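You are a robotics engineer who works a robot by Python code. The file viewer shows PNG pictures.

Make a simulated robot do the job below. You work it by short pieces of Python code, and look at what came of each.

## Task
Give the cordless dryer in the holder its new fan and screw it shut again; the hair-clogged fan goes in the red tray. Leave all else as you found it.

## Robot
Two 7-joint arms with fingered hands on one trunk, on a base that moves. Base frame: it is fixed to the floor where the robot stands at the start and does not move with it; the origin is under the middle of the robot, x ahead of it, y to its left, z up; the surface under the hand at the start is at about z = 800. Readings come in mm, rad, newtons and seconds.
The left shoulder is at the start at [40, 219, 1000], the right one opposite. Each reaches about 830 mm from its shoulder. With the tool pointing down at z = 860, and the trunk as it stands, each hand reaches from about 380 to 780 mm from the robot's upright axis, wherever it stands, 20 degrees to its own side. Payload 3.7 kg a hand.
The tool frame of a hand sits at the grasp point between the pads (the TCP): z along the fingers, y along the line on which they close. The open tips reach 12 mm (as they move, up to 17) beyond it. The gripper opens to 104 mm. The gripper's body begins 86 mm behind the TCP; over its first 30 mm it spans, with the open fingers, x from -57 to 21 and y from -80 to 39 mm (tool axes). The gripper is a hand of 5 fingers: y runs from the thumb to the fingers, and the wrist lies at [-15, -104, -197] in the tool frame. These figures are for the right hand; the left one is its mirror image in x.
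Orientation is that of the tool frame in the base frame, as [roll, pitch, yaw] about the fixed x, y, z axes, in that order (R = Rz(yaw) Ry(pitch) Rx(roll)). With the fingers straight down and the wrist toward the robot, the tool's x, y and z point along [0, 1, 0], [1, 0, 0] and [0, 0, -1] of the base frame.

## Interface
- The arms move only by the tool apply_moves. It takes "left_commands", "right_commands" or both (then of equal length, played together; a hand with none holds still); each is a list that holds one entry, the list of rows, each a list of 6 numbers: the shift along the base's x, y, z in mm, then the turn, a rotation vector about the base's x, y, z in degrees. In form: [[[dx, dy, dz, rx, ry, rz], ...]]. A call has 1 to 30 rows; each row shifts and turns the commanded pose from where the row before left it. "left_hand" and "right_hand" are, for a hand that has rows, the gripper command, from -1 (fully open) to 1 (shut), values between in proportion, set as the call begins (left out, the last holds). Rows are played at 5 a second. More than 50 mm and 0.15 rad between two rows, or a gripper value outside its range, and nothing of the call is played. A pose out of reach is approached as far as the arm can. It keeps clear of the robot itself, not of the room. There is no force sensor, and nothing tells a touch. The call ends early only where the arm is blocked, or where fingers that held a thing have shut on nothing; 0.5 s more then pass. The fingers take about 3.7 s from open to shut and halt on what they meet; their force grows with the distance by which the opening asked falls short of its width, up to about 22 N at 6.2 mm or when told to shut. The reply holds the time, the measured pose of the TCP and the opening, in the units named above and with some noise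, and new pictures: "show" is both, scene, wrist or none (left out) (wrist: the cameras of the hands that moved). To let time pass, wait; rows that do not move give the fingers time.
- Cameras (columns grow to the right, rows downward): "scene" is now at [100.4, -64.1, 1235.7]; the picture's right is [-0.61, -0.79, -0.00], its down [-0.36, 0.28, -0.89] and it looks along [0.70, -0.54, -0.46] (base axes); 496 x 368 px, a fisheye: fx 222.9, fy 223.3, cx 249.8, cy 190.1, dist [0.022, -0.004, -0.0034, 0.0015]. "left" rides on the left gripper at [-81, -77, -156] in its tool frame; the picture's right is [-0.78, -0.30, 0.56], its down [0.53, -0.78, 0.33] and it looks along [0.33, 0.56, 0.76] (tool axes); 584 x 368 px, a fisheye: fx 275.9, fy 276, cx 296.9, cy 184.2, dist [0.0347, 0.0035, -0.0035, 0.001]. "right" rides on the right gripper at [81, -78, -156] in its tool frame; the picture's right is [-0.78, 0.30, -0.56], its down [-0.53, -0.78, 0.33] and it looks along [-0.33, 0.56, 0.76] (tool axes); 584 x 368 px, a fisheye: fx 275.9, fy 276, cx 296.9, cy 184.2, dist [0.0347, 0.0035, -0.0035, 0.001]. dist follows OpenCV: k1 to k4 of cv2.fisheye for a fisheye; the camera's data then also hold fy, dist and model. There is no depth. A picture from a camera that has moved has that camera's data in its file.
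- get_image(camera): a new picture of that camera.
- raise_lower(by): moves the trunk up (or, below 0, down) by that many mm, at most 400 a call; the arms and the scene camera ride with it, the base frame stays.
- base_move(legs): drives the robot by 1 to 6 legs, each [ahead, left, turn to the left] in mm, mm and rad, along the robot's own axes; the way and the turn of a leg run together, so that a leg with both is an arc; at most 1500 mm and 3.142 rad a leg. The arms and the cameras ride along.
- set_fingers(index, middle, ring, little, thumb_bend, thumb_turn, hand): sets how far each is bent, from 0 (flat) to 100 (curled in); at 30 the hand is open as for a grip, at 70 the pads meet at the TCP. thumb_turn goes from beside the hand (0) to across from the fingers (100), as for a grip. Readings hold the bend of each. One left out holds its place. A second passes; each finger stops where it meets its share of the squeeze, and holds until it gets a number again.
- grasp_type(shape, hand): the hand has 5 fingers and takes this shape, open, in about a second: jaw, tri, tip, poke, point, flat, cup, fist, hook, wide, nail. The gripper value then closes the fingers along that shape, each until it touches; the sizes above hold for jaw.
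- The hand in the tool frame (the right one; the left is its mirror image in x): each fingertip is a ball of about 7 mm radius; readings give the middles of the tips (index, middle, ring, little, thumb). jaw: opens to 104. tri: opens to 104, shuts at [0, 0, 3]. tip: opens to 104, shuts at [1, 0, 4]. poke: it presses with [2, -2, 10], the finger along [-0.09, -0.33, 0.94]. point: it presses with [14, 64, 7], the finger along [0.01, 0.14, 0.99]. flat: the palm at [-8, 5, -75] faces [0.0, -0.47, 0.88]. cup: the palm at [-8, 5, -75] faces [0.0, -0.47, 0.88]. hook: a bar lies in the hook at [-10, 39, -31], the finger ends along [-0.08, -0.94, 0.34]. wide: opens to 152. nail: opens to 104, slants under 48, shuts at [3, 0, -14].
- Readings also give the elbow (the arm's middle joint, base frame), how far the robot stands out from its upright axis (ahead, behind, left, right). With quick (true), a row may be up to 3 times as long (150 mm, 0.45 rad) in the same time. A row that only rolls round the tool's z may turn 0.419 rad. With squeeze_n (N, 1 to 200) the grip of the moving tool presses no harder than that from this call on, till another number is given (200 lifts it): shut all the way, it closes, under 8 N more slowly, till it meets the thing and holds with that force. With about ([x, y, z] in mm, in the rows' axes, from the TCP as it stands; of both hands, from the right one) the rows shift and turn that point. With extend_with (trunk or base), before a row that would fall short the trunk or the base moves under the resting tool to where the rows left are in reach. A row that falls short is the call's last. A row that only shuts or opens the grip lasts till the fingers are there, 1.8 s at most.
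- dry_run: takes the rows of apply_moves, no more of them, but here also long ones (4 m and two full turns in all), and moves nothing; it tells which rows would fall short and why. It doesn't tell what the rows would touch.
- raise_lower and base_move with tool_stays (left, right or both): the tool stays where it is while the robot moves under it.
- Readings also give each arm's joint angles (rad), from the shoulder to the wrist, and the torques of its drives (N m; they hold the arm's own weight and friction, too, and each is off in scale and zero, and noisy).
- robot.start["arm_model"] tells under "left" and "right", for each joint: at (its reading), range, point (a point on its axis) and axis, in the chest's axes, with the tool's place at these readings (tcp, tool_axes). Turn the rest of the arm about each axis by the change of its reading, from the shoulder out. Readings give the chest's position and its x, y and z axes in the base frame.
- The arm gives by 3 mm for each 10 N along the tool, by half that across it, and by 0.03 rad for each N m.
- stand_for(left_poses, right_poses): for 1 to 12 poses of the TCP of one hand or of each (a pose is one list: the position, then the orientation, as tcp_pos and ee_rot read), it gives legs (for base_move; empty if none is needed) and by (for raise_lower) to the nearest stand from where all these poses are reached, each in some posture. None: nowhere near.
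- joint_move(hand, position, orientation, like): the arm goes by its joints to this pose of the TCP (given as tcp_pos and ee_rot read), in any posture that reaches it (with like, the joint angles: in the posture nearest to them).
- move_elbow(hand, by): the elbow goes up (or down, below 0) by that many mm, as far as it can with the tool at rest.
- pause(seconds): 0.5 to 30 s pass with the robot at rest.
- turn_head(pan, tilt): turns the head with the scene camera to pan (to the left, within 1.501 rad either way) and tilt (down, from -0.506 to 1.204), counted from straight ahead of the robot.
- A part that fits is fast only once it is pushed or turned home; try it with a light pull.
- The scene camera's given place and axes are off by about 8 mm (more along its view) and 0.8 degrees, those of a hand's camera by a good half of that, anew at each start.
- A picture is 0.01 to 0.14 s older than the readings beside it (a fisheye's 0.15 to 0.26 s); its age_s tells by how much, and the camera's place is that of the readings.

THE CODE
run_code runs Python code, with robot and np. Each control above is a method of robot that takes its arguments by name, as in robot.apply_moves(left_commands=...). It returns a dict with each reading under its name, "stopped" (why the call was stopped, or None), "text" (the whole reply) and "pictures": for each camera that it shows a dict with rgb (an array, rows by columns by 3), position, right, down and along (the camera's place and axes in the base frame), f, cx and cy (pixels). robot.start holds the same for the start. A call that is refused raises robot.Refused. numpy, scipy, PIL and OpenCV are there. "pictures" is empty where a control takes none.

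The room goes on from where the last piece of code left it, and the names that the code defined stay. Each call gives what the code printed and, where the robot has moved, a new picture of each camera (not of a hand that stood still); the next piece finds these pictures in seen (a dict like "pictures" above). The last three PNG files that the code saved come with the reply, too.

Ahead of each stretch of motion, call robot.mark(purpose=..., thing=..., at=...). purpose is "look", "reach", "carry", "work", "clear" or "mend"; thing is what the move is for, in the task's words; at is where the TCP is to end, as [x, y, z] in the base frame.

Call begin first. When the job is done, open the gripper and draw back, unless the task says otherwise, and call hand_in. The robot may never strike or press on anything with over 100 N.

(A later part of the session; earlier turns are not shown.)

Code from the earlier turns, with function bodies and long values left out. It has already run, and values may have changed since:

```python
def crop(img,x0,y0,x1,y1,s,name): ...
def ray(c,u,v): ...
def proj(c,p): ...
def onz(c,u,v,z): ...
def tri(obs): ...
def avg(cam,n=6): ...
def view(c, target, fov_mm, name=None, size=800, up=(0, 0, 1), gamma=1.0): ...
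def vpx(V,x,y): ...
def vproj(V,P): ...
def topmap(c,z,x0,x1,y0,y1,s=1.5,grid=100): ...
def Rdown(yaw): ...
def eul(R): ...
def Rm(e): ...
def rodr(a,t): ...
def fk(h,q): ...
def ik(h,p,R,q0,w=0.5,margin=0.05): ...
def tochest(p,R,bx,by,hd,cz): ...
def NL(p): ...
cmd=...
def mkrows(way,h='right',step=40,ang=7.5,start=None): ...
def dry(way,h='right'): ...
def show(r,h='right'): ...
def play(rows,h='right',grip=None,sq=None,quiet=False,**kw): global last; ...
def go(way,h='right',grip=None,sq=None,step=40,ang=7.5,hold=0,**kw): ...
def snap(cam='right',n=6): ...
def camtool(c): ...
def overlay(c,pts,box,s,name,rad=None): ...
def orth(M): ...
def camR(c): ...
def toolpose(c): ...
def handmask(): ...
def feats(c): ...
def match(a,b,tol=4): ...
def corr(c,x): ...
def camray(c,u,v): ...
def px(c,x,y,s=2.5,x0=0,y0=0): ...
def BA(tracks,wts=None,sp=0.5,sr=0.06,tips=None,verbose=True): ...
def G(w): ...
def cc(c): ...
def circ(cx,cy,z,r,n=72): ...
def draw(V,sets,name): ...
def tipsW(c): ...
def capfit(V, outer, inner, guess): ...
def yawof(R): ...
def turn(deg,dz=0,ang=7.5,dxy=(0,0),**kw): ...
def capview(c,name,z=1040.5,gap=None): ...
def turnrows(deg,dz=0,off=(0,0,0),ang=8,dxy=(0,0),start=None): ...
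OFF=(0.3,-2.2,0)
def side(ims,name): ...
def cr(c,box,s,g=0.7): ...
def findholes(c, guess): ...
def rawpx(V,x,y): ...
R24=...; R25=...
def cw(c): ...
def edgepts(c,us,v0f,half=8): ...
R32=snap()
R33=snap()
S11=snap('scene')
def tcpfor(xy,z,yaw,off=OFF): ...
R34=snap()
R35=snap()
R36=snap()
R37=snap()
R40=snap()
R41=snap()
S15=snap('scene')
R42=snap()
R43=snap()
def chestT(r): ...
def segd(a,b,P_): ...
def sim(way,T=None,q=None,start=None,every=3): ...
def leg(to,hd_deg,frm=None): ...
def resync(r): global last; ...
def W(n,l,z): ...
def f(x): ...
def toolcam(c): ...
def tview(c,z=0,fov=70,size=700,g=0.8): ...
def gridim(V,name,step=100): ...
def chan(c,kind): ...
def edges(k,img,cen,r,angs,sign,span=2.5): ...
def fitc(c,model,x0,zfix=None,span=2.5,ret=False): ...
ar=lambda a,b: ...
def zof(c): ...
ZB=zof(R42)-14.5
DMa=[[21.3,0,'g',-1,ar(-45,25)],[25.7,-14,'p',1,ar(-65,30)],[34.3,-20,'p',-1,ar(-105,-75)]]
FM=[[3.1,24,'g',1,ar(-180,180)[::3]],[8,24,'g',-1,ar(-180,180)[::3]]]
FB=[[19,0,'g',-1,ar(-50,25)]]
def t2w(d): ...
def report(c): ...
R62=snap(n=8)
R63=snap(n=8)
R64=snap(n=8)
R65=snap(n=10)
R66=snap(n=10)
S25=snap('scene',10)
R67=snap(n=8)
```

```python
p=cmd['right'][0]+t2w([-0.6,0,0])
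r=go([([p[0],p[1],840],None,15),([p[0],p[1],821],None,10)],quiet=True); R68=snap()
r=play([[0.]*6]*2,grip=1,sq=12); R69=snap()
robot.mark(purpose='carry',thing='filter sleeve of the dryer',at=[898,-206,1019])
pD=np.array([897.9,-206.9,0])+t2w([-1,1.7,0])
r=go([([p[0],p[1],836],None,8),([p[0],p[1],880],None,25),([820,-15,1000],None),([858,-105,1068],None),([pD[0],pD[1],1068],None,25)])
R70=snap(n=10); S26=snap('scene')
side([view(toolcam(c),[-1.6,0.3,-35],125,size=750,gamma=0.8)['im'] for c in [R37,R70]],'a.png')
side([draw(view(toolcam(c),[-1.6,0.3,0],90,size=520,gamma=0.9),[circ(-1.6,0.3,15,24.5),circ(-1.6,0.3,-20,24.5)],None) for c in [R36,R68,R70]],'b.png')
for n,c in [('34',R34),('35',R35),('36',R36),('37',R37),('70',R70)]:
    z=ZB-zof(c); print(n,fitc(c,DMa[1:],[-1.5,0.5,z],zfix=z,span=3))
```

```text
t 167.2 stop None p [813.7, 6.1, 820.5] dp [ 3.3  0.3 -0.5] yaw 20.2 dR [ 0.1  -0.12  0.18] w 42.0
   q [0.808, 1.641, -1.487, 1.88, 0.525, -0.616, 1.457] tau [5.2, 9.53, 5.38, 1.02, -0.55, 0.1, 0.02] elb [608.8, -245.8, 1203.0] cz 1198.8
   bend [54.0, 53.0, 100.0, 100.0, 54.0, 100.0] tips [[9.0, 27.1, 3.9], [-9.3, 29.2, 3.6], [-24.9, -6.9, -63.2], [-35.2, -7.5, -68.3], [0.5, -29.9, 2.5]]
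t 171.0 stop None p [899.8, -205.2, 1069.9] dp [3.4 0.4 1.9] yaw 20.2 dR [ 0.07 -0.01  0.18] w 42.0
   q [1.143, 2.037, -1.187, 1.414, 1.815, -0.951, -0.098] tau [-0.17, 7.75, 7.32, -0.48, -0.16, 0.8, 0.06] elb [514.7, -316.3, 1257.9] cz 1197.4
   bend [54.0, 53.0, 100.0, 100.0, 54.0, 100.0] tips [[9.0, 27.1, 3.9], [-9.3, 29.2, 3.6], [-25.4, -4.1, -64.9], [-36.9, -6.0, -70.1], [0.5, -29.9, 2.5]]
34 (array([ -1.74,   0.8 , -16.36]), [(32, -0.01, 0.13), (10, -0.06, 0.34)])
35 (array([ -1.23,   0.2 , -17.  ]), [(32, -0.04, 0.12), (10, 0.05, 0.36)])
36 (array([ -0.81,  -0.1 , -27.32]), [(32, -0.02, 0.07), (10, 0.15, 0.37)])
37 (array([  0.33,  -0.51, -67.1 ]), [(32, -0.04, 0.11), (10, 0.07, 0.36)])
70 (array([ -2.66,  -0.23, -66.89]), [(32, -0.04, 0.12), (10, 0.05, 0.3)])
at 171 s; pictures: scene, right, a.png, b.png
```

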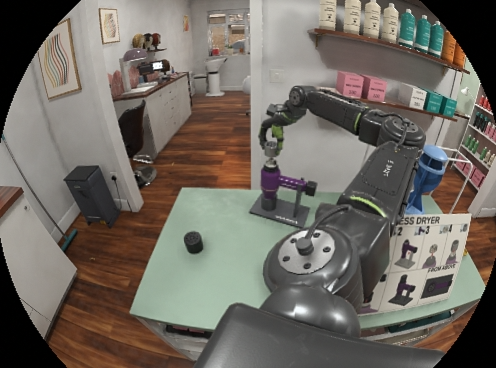

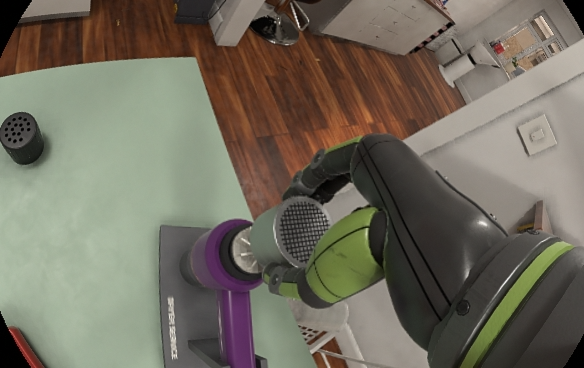

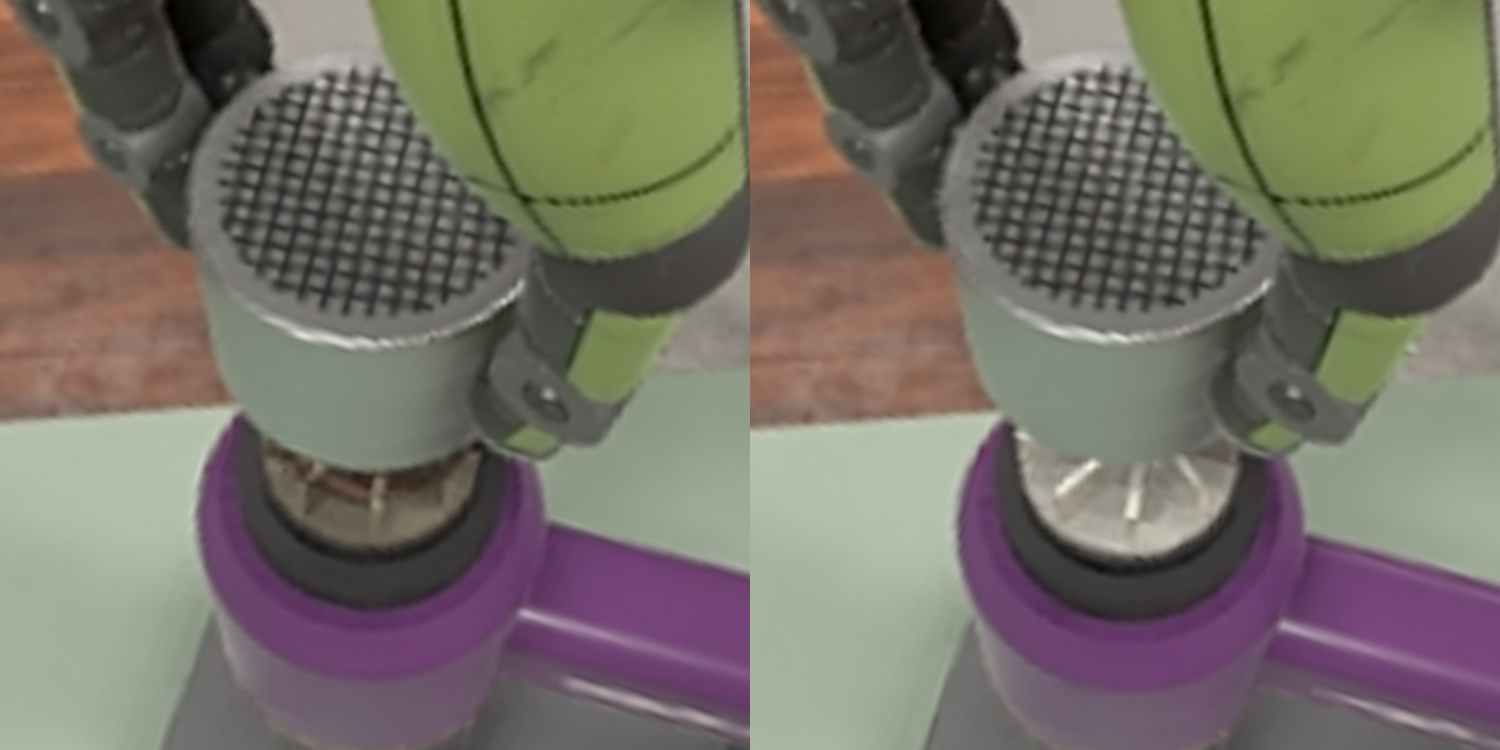

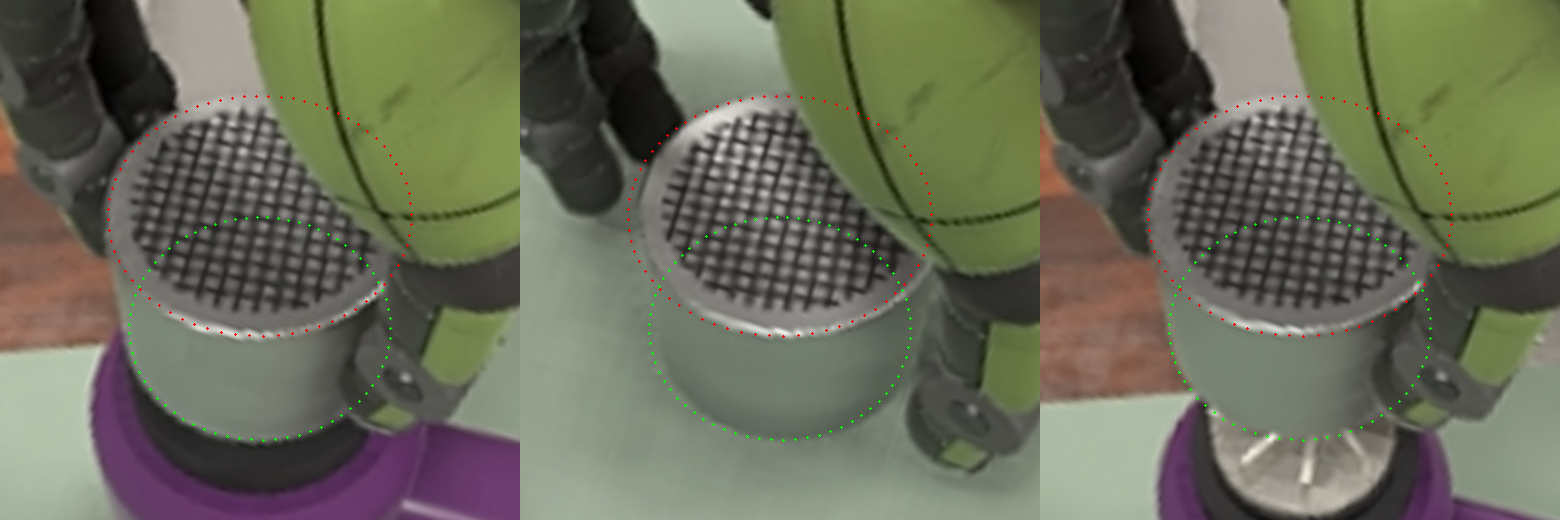

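```python
def dpos(c):
    z=ZB-zof(c); return fitc(c,DMa[1:],[-1.2,0.2,z],zfix=z,span=3)
r=go([(cmd['right'][0]+t2w([-1.1,0,-10]),None,10),(cmd['right'][0]+t2w([-1.1,0,-24]),None,7)])
R71=snap(n=8); d=dpos(R71); print(d)
e=d[0][:2]-[-0.9,-0.3]
if np.linalg.norm(e)<1.8:
    r=go([(cmd['right'][0]+t2w([0.8*e[0],0.8*e[1],-5]),None,5),(cmd['right'][0]+t2w([0.8*e[0],0.8*e[1],-17]),None,4)])
    R72=snap(n=8); print(dpos(R72))
    side([view(toolcam(c),[-1.6,0.3,-10],110,size=750,gamma=0.8)['im'] for c in [R36,R72]],'a.png')
```

```text
t 172.7 stop None p [897.4, -205.6, 1042.8] dp [ 2.1  0.4 -1.2] yaw 20.2 dR [ 0.1  -0.12  0.18] w 42.0
   q [1.159, 2.04, -1.278, 1.433, 1.822, -0.873, -0.101] tau [0.73, 7.52, 7.01, -0.08, 0.0, 0.81, 0.02] elb [514.1, -315.5, 1252.5] cz 1197.4
   bend [54.0, 53.0, 100.0, 100.0, 54.0, 100.0] tips [[9.0, 27.1, 3.9], [-9.3, 29.2, 3.6], [-25.4, -4.1, -64.9], [-36.9, -6.0, -70.1], [0.5, -29.9, 2.5]]
(array([ -1.83,   0.9 , -40.46]), [(32, -0.04, 0.15), (10, -0.08, 0.36)])
t 174.0 stop None p [896.8, -205.5, 1027.3] dp [ 2.5 -0.1  0.3] yaw 20.2 dR [ 0.07 -0.01  0.18] w 42.0
   q [1.166, 2.039, -1.332, 1.45, 1.824, -0.822, -0.098] tau [0.44, 7.43, 7.08, -0.47, -0.17, 0.76, 0.03] elb [514.5, -318.0, 1251.6] cz 1197.4
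   bend [54.0, 53.0, 100.0, 100.0, 54.0, 100.0] tips [[9.0, 27.1, 3.9], [-9.3, 29.2, 3.6], [-25.4, -4.1, -64.9], [-36.9, -6.0, -70.1], [0.5, -29.9, 2.5]]
(array([ -1.21,   0.75, -24.12]), [(32, 0.01, 0.16), (10, -0.27, 0.4)])
at 174 s; pictures: scene, right, a.png
```

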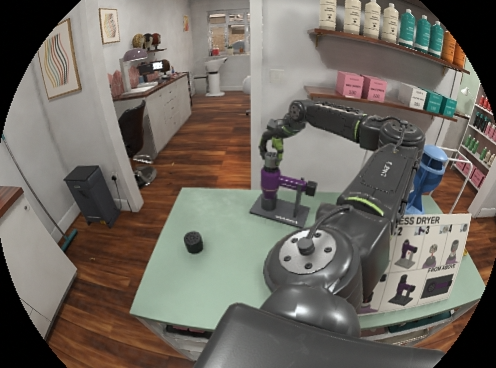

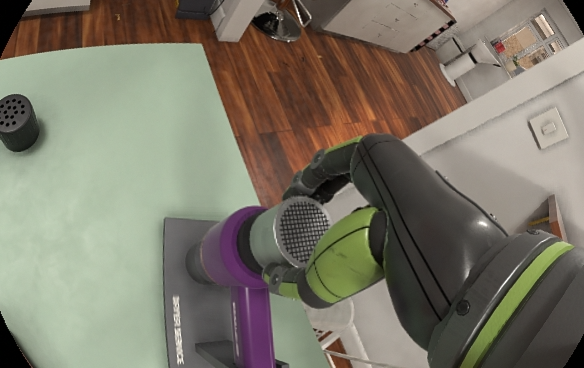

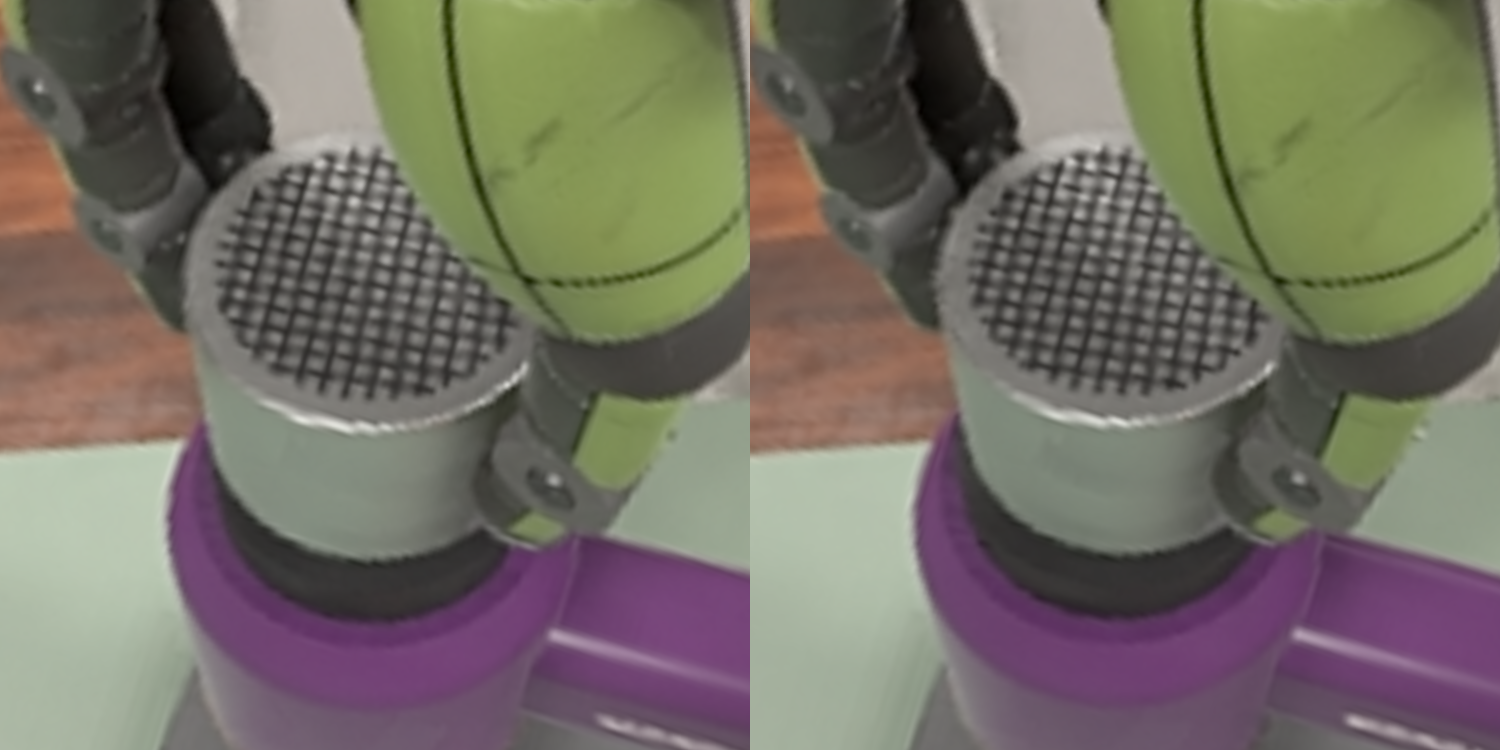

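```python
robot.mark(purpose='work',thing='filter sleeve of the dryer (seat it)',at=[896,-205,1018])
r=go([(cmd['right'][0]+t2w([-0.1,0.7,-2.5]),None,2.5),(cmd['right'][0]+t2w([-0.1,0.7,-11]),None,2.2)])
R73=snap(n=8); print(dpos(R73))
side([view(toolcam(c),[-1.6,0.3,-10],110,size=750,gamma=0.7)['im'] for c in [R35,R73]],'a.png')
```

```text
t 175.5 stop None p [896.2, -203.5, 1020.5] dp [2.2 1.2 4.5] yaw 20.1 dR [ 0.22 -0.26  0.12] w 42.0
   q [1.169, 2.032, -1.356, 1.445, 1.827, -0.798, -0.103] tau [-1.08, 5.29, 3.85, -0.68, -0.28, 0.07, -0.11] elb [517.8, -314.4, 1250.3] cz 1198.6
   bend [55.0, 54.0, 100.0, 100.0, 53.0, 100.0] tips [[9.0, 27.1, 3.9], [-9.3, 29.2, 3.6], [-25.4, -4.1, -64.9], [-36.9, -6.0, -70.1], [0.5, -29.9, 2.5]]
(array([ -0.83,  -1.1 , -17.63]), [(32, 0.0, 0.14), (10, -0.1, 0.32)])
at 176 s; pictures: scene, right, a.png
```

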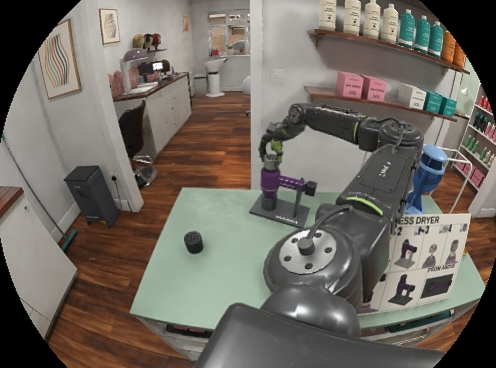

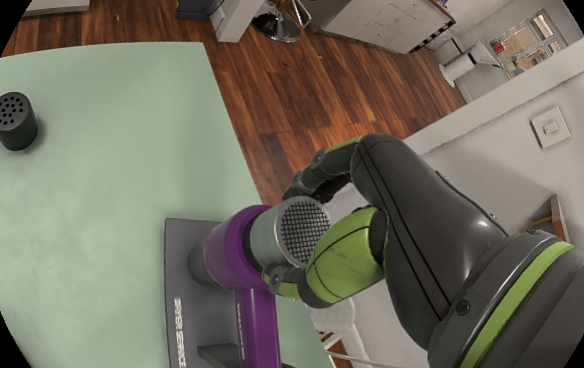

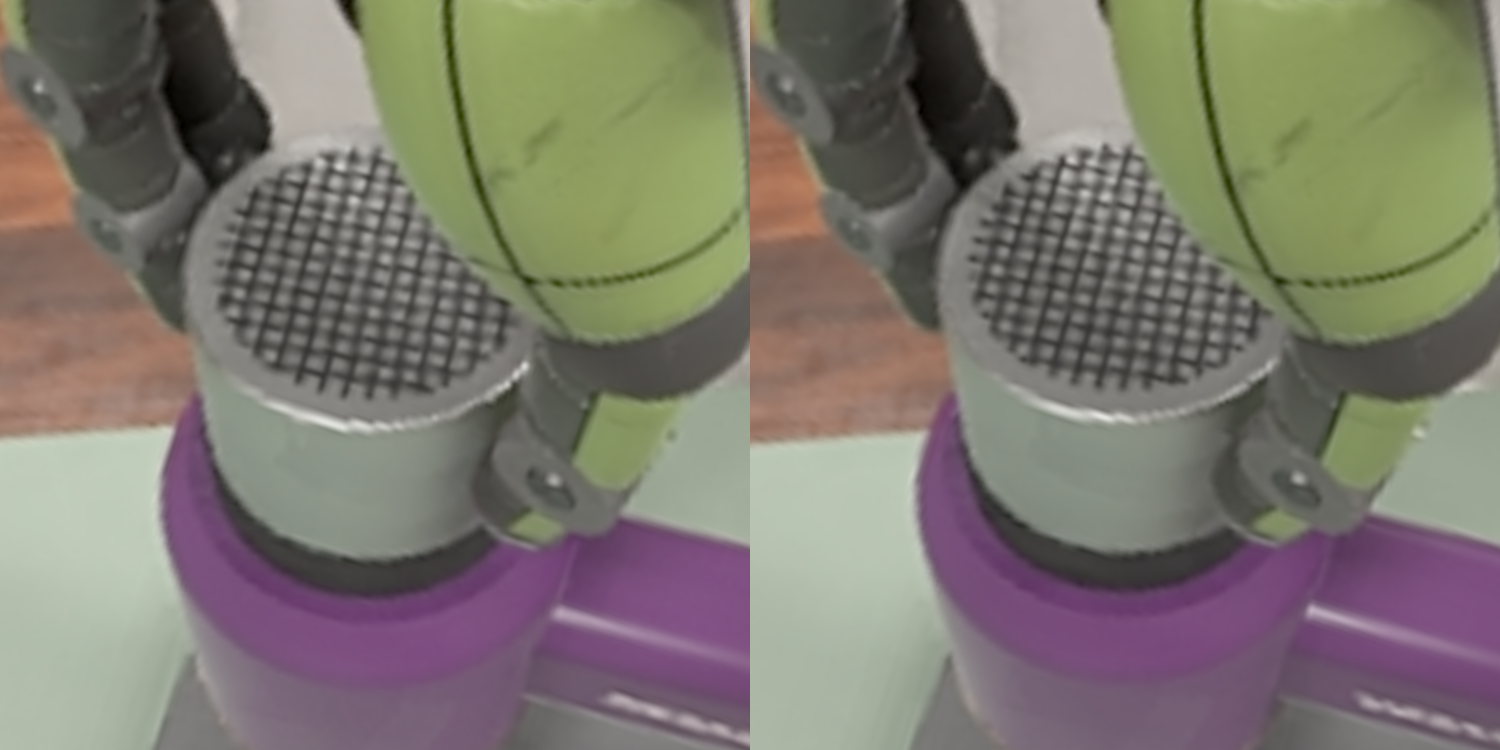

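```python
robot.mark(purpose='clear',thing='filter sleeve of the dryer',at=[896,-205,1075])
r=play([[0,0,2.5,0,0,0]],quiet=True)
r=play([[0.]*6],grip=G(77),quiet=True); R74=snap()
pD=cmd['right'][0].copy()
r=go([([pD[0],pD[1],1076],None,22)]); R75=snap(n=8); S27=snap('scene')
print(dpos(R74),dpos(R75),dpos(R33))
side([view(toolcam(c),[-1.6,0.3,-60],110,size=750,gamma=0.7)['im'] for c in [R33,R75]],'a.png')
side([view(s,[890,-210,1010],130,size=600)['im'] for s in [S11,S27]],'c.png')
robot.mark(purpose='reach',thing='cap of the cordless dryer',at=[786,111,831])
r=go([([858,-105,1070],None,35),([805,45,1000],None),([785,111,886],Rdown(20),35)])
R76=snap(n=8)
side([draw(view(toolcam(c),[-2.2,0.3,z-15],100,size=750,gamma=0.7),[circ(-2.2,0.3,z,28.5),circ(-2.2,0.3,z,18),circ(-2.2,0.3,z-52,28.5)],None) for c,z in [(R32,-34),(R76,-34)]],'b.png')
```

```text
t 178.9 stop None p [896.3, -204.8, 1074.9] dp [ 2.3 -0.1 -1.1] yaw 20.1 dR [0.12 0.01 0.12] w 77.4
   q [1.136, 2.046, -1.164, 1.421, 1.815, -0.967, -0.091] tau [0.22, 7.34, 6.42, -0.41, -0.07, 0.84, -0.05] elb [514.9, -319.3, 1258.7] cz 1198.3
   bend [40.0, 40.0, 95.0, 96.0, 40.0, 98.0] tips [[8.7, 45.4, 4.5], [-9.1, 46.2, 4.0], [-24.9, -7.6, -56.2], [-36.3, -8.1, -62.8], [-0.7, -47.6, 2.9]]
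(array([ -0.16,  -1.35, -16.75]), [(32, -0.01, 0.13), (10, 0.19, 0.31)]) (array([ -0.34,  -1.7 , -73.17]), [(32, -0.02, 0.12), (10, -0.18, 0.46)]) (array([ 6.000e-02, -1.180e+00, -7.364e+01]), [(32, -0.04, 0.15), (10, 0.05, 0.34)])
t 181.9 stop None p [788.4, 110.9, 884.3] dp [ 3.4 -0.1 -1.7] yaw 20.1 dR [-0.01  0.03  0.12] w 77.4
   q [0.784, 1.471, -1.138, 2.019, 0.686, -1.047, 1.34] tau [7.19, 8.96, 6.58, 2.19, -0.78, 0.3, 0.06] elb [632.4, -213.4, 1168.5] cz 1198.5
   bend [40.0, 40.0, 95.0, 96.0, 40.0, 98.0] tips [[8.7, 45.4, 4.5], [-9.1, 46.2, 4.0], [-24.9, -7.6, -56.2], [-36.3, -8.1, -62.8], [-0.7, -47.6, 2.9]]
at 182 s; pictures: scene, right, a.png, c.png, b.png
```

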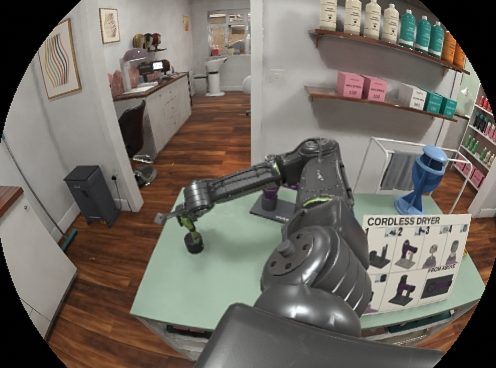

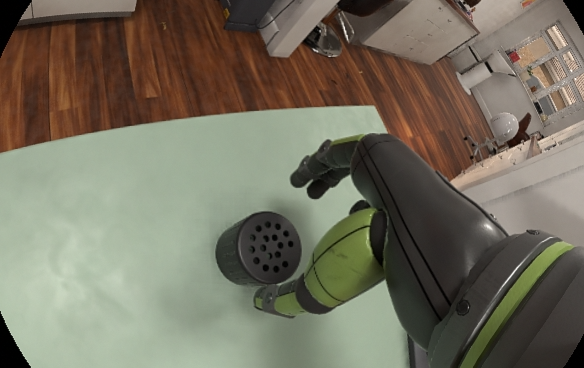

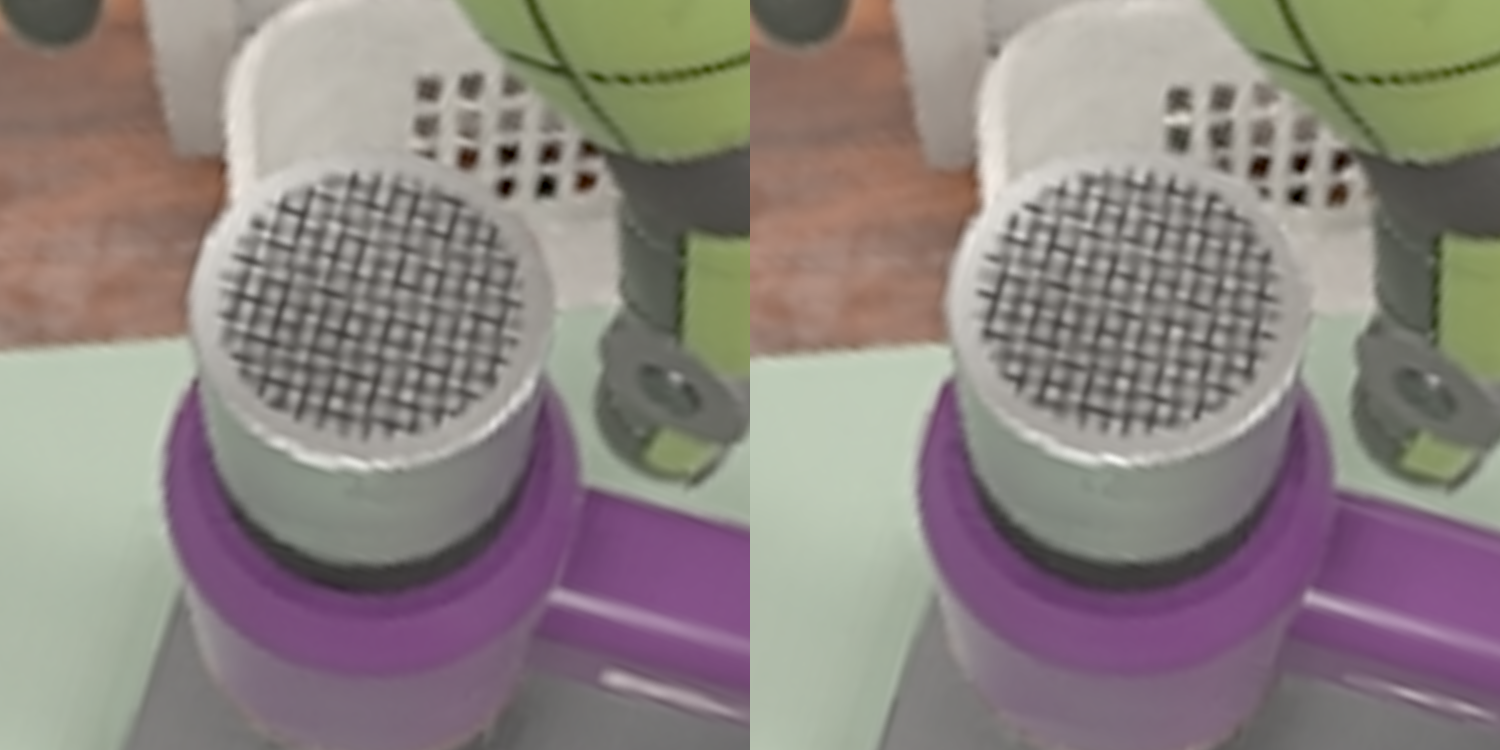

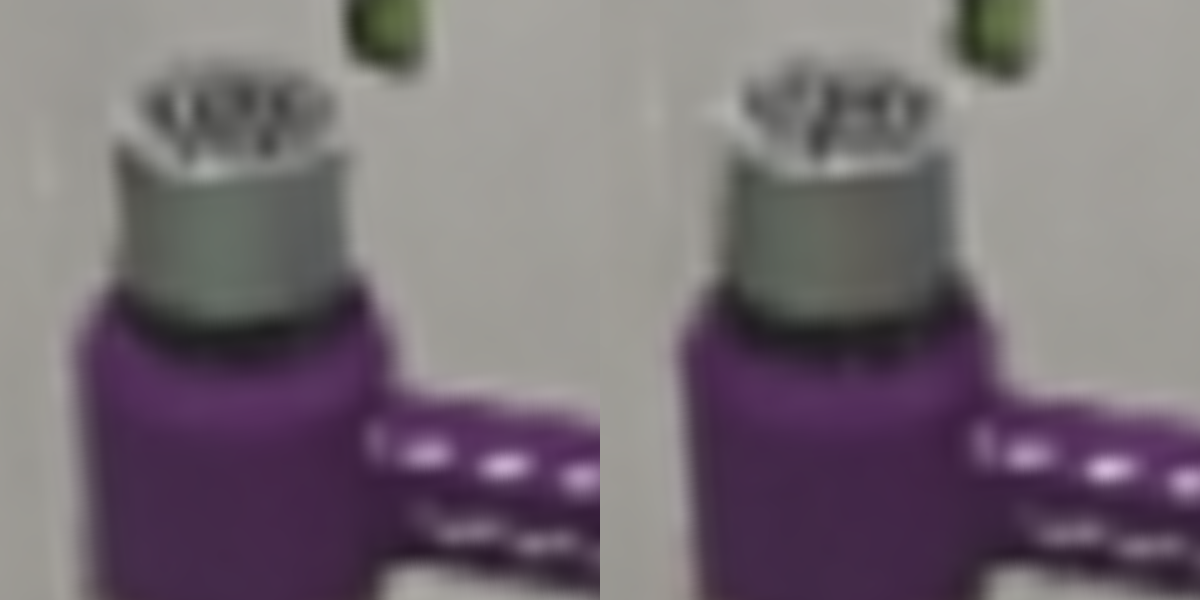

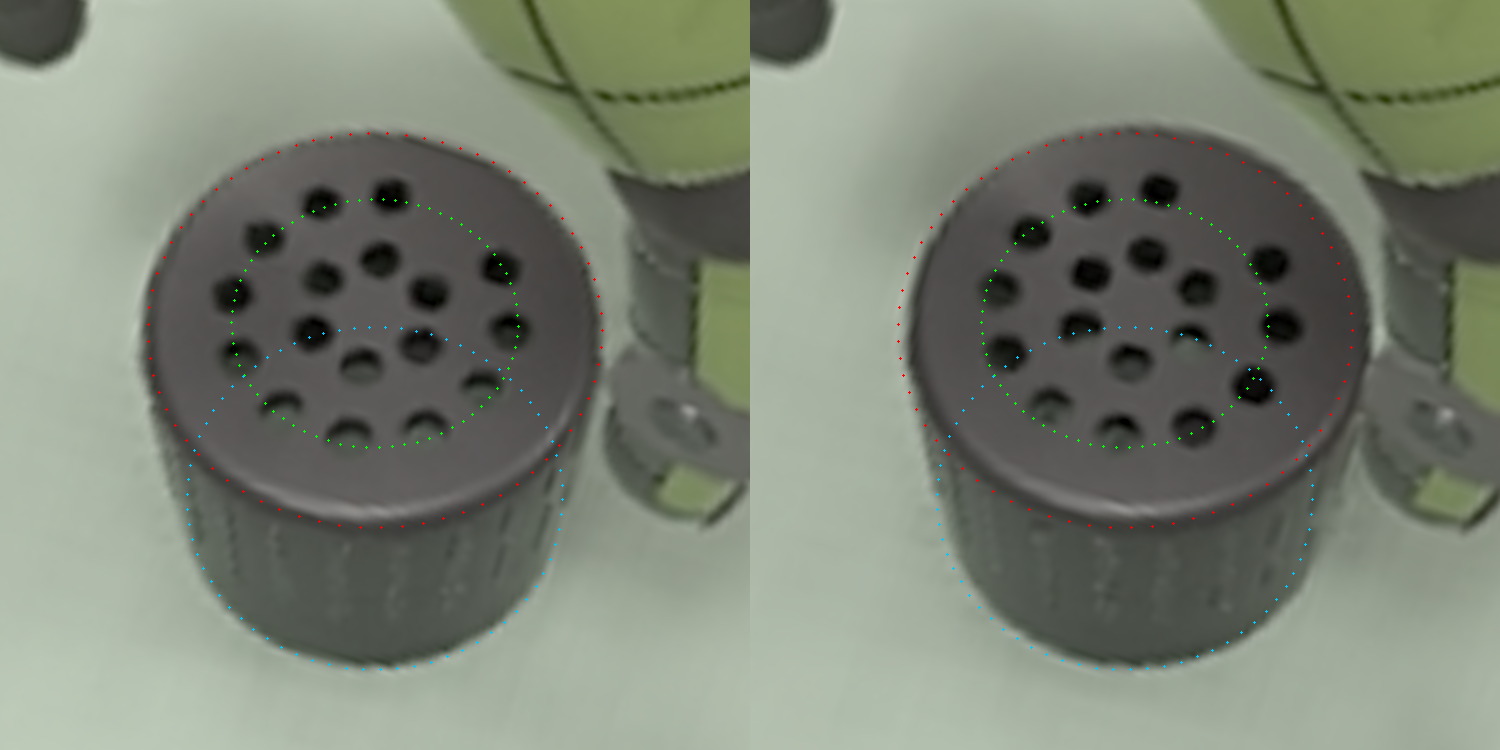

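```python
p=cmd['right'][0]+t2w([-0.7,-2.2,0])
r=go([([p[0],p[1],852],None,17),([p[0],p[1],831],None,11)],quiet=True); R77=snap()
r=play([[0.]*6]*2,grip=1,sq=200); R78=snap()
robot.mark(purpose='carry',thing='cap of the cordless dryer',at=[897,-206,1025])
pE=pD+t2w([1.2,-1.8,0])
r=go([([p[0],p[1],846],None,8),([p[0],p[1],890],None,25),([805,45,1010],None),([858,-105,1080],None),([pE[0],pE[1],1080],None,25)])
R79=snap(n=10); S28=snap('scene')
side([view(toolcam(c),[-2.2,0.3,-35],135,size=750,gamma=0.7)['im'] for c in [R79]],'a.png')
side([draw(view(toolcam(c),[-2.2,0.3,0],100,size=520,gamma=0.7),[circ(-2.2,0.3,20,28.5),circ(-2.2,0.3,20,18),circ(-2.2,0.3,-32,28.5)],None) for c in [R77,R78,R79]],'b.png')
print(dpos(R79))
```

```text
t 185.4 stop None p [787.5, 108.3, 831.1] dp [ 2.4 -0.4  0.1] yaw 20.1 dR [0.1  0.07 0.12] w 48.2
   q [0.689, 1.408, -1.187, 1.943, 0.545, -0.958, 1.436] tau [7.7, 9.36, 6.14, 1.89, -0.67, 0.08, 0.01] elb [634.4, -202.0, 1149.5] cz 1198.4
   bend [52.0, 51.0, 100.0, 100.0, 51.0, 100.0] tips [[9.0, 29.6, 3.5], [-8.7, 30.7, 4.2], [-24.9, -7.6, -61.9], [-36.2, -8.0, -66.9], [0.0, -36.3, 3.4]]
t 189.5 stop None p [895.7, -207.0, 1079.3] dp [-0.  -1.  -0.7] yaw 20.1 dR [0.1  0.07 0.12] w 48.0
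   q [1.136, 2.047, -1.155, 1.414, 1.82, -0.979, -0.101] tau [0.41, 7.89, 7.09, -0.5, -0.11, 0.76, -0.03] elb [513.3, -315.5, 1258.8] cz 1198.4
   bend [52.0, 51.0, 100.0, 100.0, 51.0, 100.0] tips [[9.1, 30.8, 4.1], [-8.7, 30.7, 4.2], [-25.4, -4.2, -64.2], [-37.3, -5.2, -70.8], [0.0, -36.3, 3.4]]
(array([  0.82,  -0.9 , -77.14]), [(32, -0.06, 0.17), (10, -0.08, 0.35)])
at 189 s; pictures: scene, right, a.png, b.png
```

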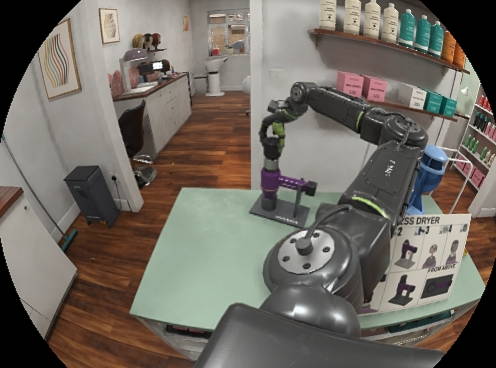

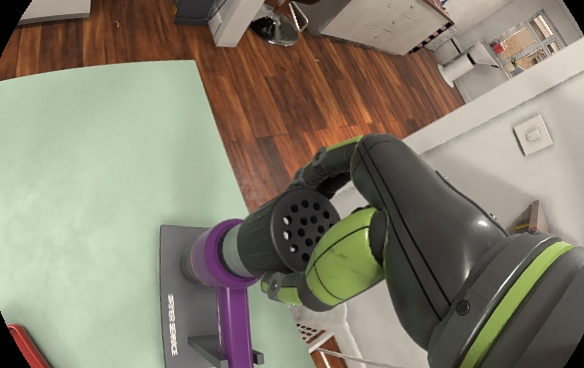

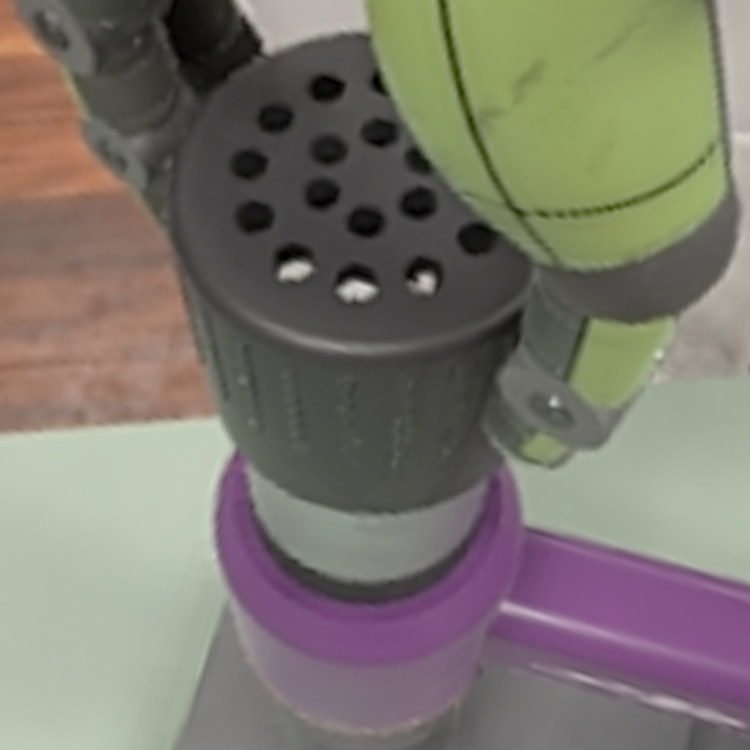

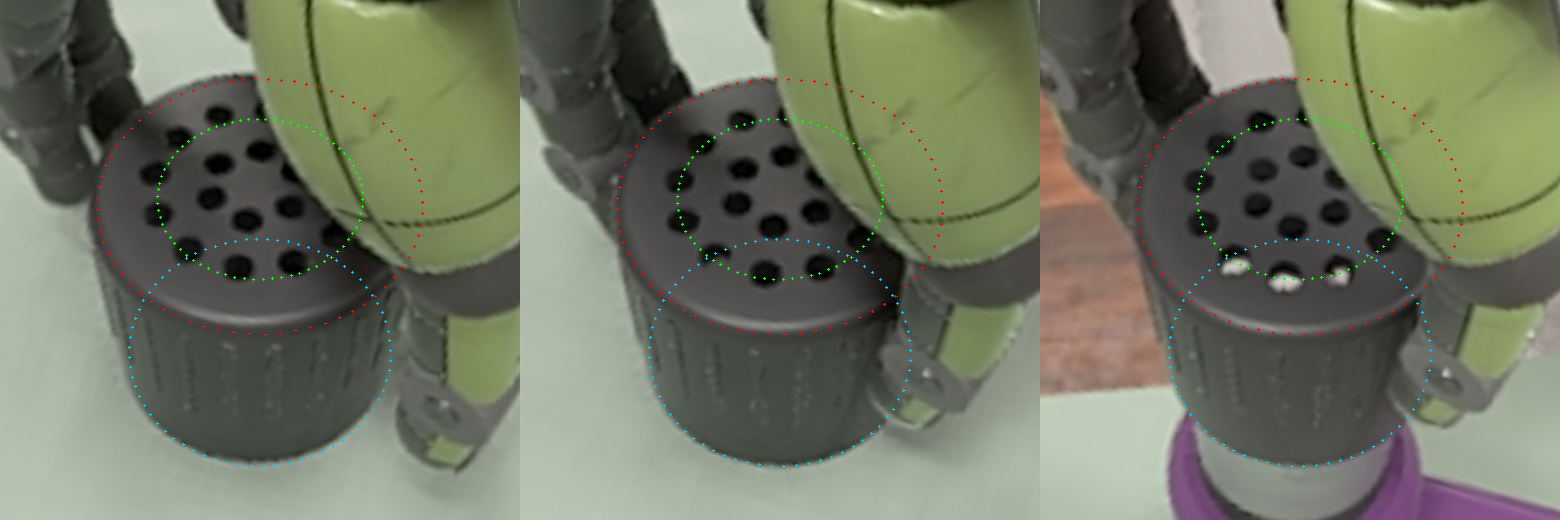

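```python
r=go([(cmd['right'][0]+t2w([2.2,-1.1,-8]),None,4)],quiet=True)
R80=snap(n=8); d=dpos(R80); print(d)
e=d[0][:2]-[-1.8,0.3]; print(e)
if np.linalg.norm(e)<1.5:
    r=go([(cmd['right'][0]+t2w([0.8*e[0],0.8*e[1],-2.5]),None,3),(cmd['right'][0]+t2w([0.8*e[0],0.8*e[1],-12]),None,3)])
    R81=snap(n=8); print(dpos(R81))
    side([draw(view(toolcam(c),[-2.2,0.3,-25],130,size=750,gamma=0.7),[circ(-2.2,0.3,20,18),circ(-2.2,0.3,-32,28.5)],None) for c in [R80,R81]],'b.png')
```

```text
(array([ -2.56,   1.4 , -69.08]), [(32, -0.03, 0.12), (10, -0.0, 0.39)])
[-0.76  1.1 ]
t 191.9 stop None p [900.1, -205.4, 1059.3] dp [ 2.8  0.3 -0.7] yaw 20.1 dR [0.1  0.07 0.12] w 47.0
   q [1.147, 2.035, -1.22, 1.415, 1.82, -0.922, -0.103] tau [0.76, 7.85, 7.02, -0.41, 0.04, 0.89, 0.0] elb [517.1, -313.6, 1256.9] cz 1198.4
   bend [52.0, 51.0, 100.0, 100.0, 54.0, 100.0] tips [[8.5, 31.1, 3.7], [-8.7, 30.7, 4.2], [-25.4, -4.2, -64.2], [-37.3, -5.2, -70.8], [0.7, -35.6, 3.4]]
(array([ -2.44,   1.02, -56.54]), [(32, -0.01, 0.11), (10, -0.15, 0.38)])
at 192 s; pictures: scene, right, b.png
```

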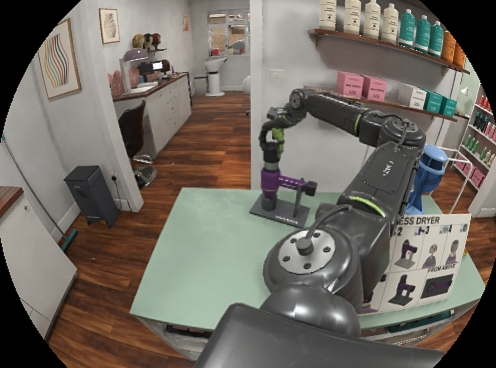

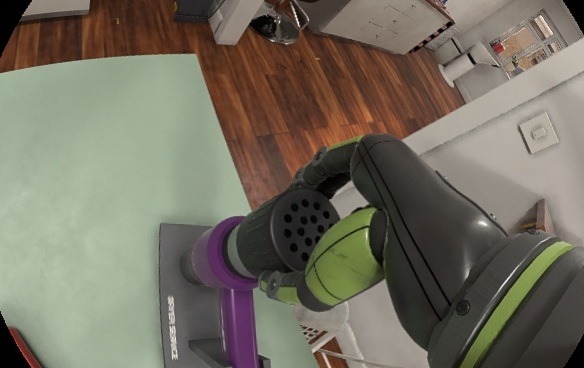

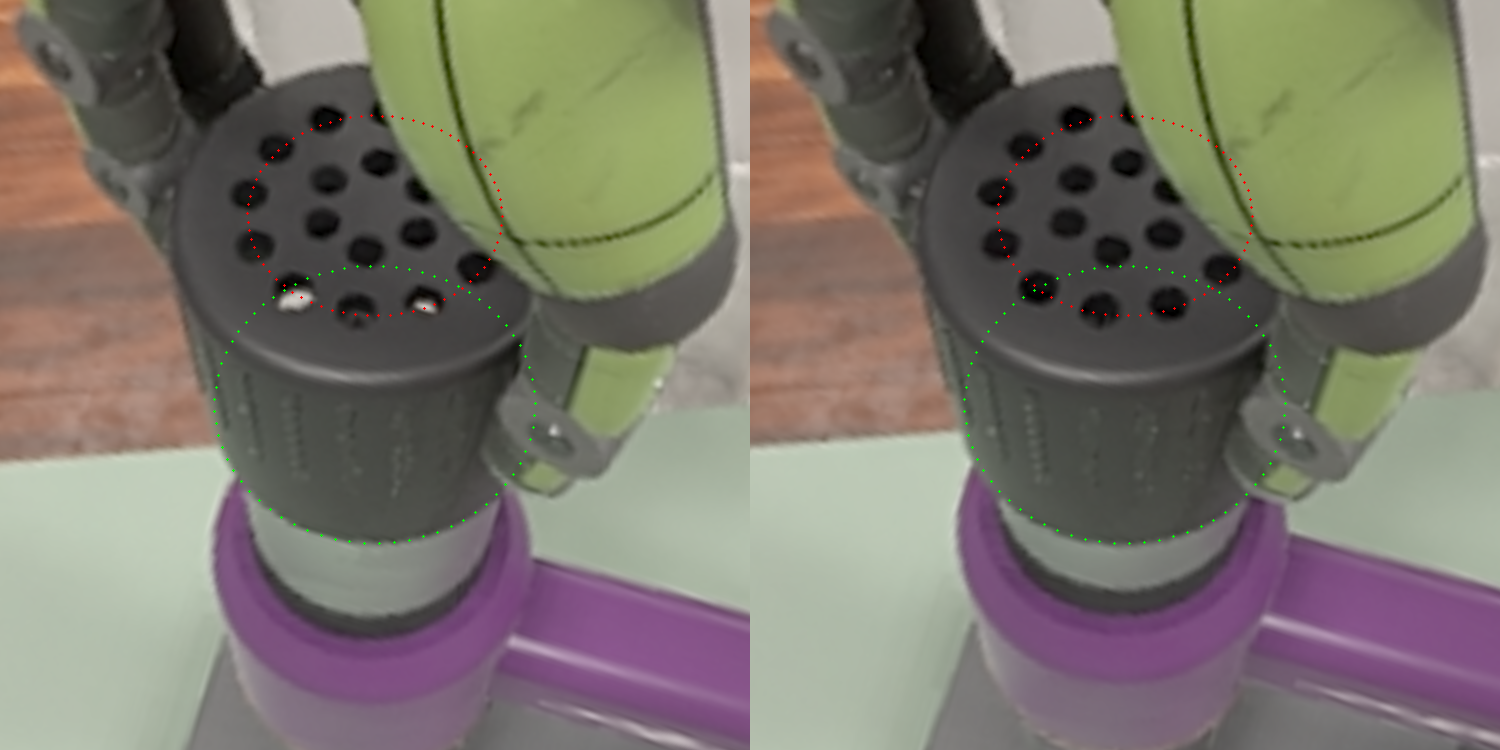

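```python
rows,st=mkrows([(cmd['right'][0]+t2w([-0.4,0.3,-24]),None,6)])
rows+=turnrows(65,-8,OFF,ang=9,dxy=(0.6,0.7),start=st)
d=robot.dry_run(right_commands=[rows]); print(d['text'][:30])
if d['text'].startswith('every'):
    r=play(rows); R82=snap(); print(dpos(R82))
    r=play([[0,0,-2,0,0,0]]*3); R83=snap(); print(dpos(R83),dpos(R25))
    side([cr(c,(180,170,340,310),3.3) for c in [R25,R82,R83]],'b.png')
```

```text
every row is in reach
right fi
t 195.0 stop None p [896.5, -202.5, 1028.6] dp [0.8 0.7 0.6] yaw 84.9 dR [ 0.43 -0.04 -0.13] w 46.2
   q [1.41, 1.602, -1.244, 0.576, 2.089, -1.695, -1.583] tau [4.21, 3.24, 4.4, 1.32, 0.65, -0.02, 0.07] elb [615.0, -241.1, 1201.1] cz 1198.4
   bend [52.0, 51.0, 100.0, 100.0, 55.0, 100.0] tips [[9.0, 30.1, 4.6], [-7.5, 30.6, 5.2], [-25.4, -4.2, -64.2], [-37.3, -5.2, -70.8], [0.1, -36.4, 3.2]]
(array([ -2.4 ,   1.53, -26.17]), [(32, -0.0, 0.44), (7, -0.91, 0.1)])
t 196.0 stop None p [897.6, -203.3, 1025.4] dp [ 1.9 -0.1  3.4] yaw 84.6 dR [ 0.13 -0.18 -0.36] w 46.1
   q [1.396, 1.599, -1.257, 0.567, 2.107, -1.682, -1.592] tau [2.57, 1.45, 2.42, 0.87, 0.04, -0.01, -0.06] elb [612.6, -236.8, 1204.0] cz 1199.3
   bend [52.0, 51.0, 100.0, 100.0, 55.0, 100.0] tips [[9.0, 30.1, 4.6], [-7.7, 30.6, 3.4], [-25.4, -4.2, -64.2], [-37.3, -5.2, -70.8], [0.1, -36.4, 3.2]]
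(array([ -3.72,   2.4 , -22.79]), [(32, 0.13, 0.51), (8, -0.59, 0.07)]) (array([ -3.06,   2.44, -22.51]), [(31, 0.1, 0.45), (8, -0.59, 0.28)])
at 196 s; pictures: scene, right, b.png
```

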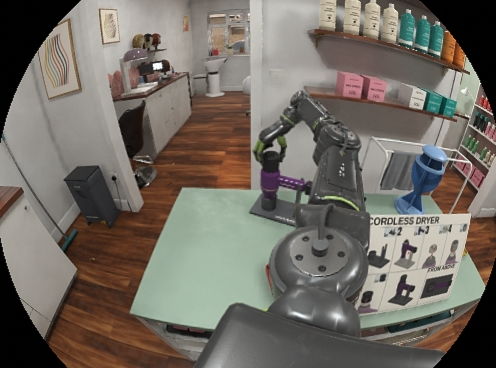

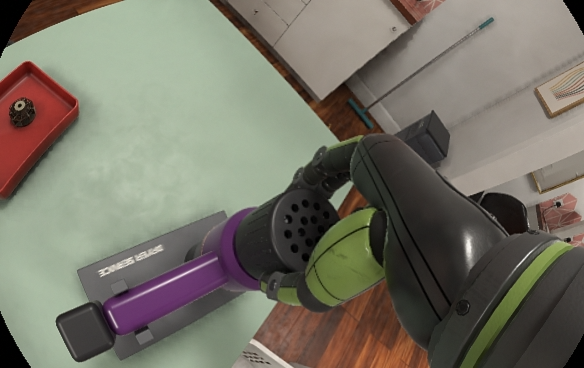

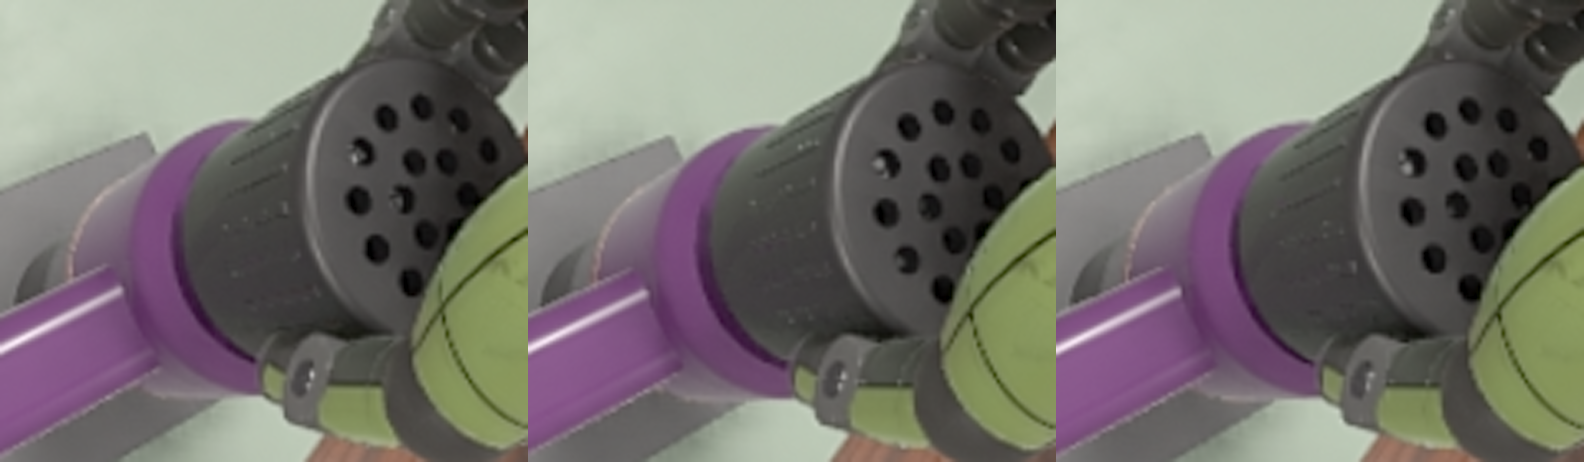

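```python
robot.mark(purpose='work',thing='cap of the cordless dryer (screw shut)',at=[896,-207,1021])
rows=turnrows(-190,-1.2,OFF,ang=11,dxy=(1.0,0))
d=robot.dry_run(right_commands=[rows]); print(d['text'][:30])
if d['text'].startswith('every'):
    r=play(rows); R84=snap(); print(dpos(R84),dpos(R24))
    side([cr(c,(180,170,340,310),4.5) for c in [R24,R84]],'b.png')
```

```text
every row is in reach
right fi
t 200.8 stop None p [898.1, -207.3, 1023.7] dp [2.7 0.1 2.9] yaw -105.1 dR [-0.24 -0.11 -0.07] w 46.1
   q [1.679, 1.489, -1.611, 1.082, 1.007, -2.028, 2.14] tau [5.52, -1.03, 4.72, 1.59, 0.07, -0.04, 0.0] elb [635.3, -209.4, 1206.6] cz 1200.1
   bend [52.0, 51.0, 100.0, 100.0, 55.0, 100.0] tips [[9.0, 30.1, 4.6], [-7.7, 30.6, 3.4], [-25.4, -4.2, -64.2], [-37.3, -5.2, -70.8], [0.7, -35.5, 2.9]]
(array([ -3.81,   2.85, -20.88]), [(32, 0.11, 0.44), (9, -0.54, 0.17)]) (array([ -2.83,   2.7 , -21.38]), [(32, -0.04, 0.39), (9, -0.48, 0.23)])
at 201 s; pictures: scene, right, b.png
```

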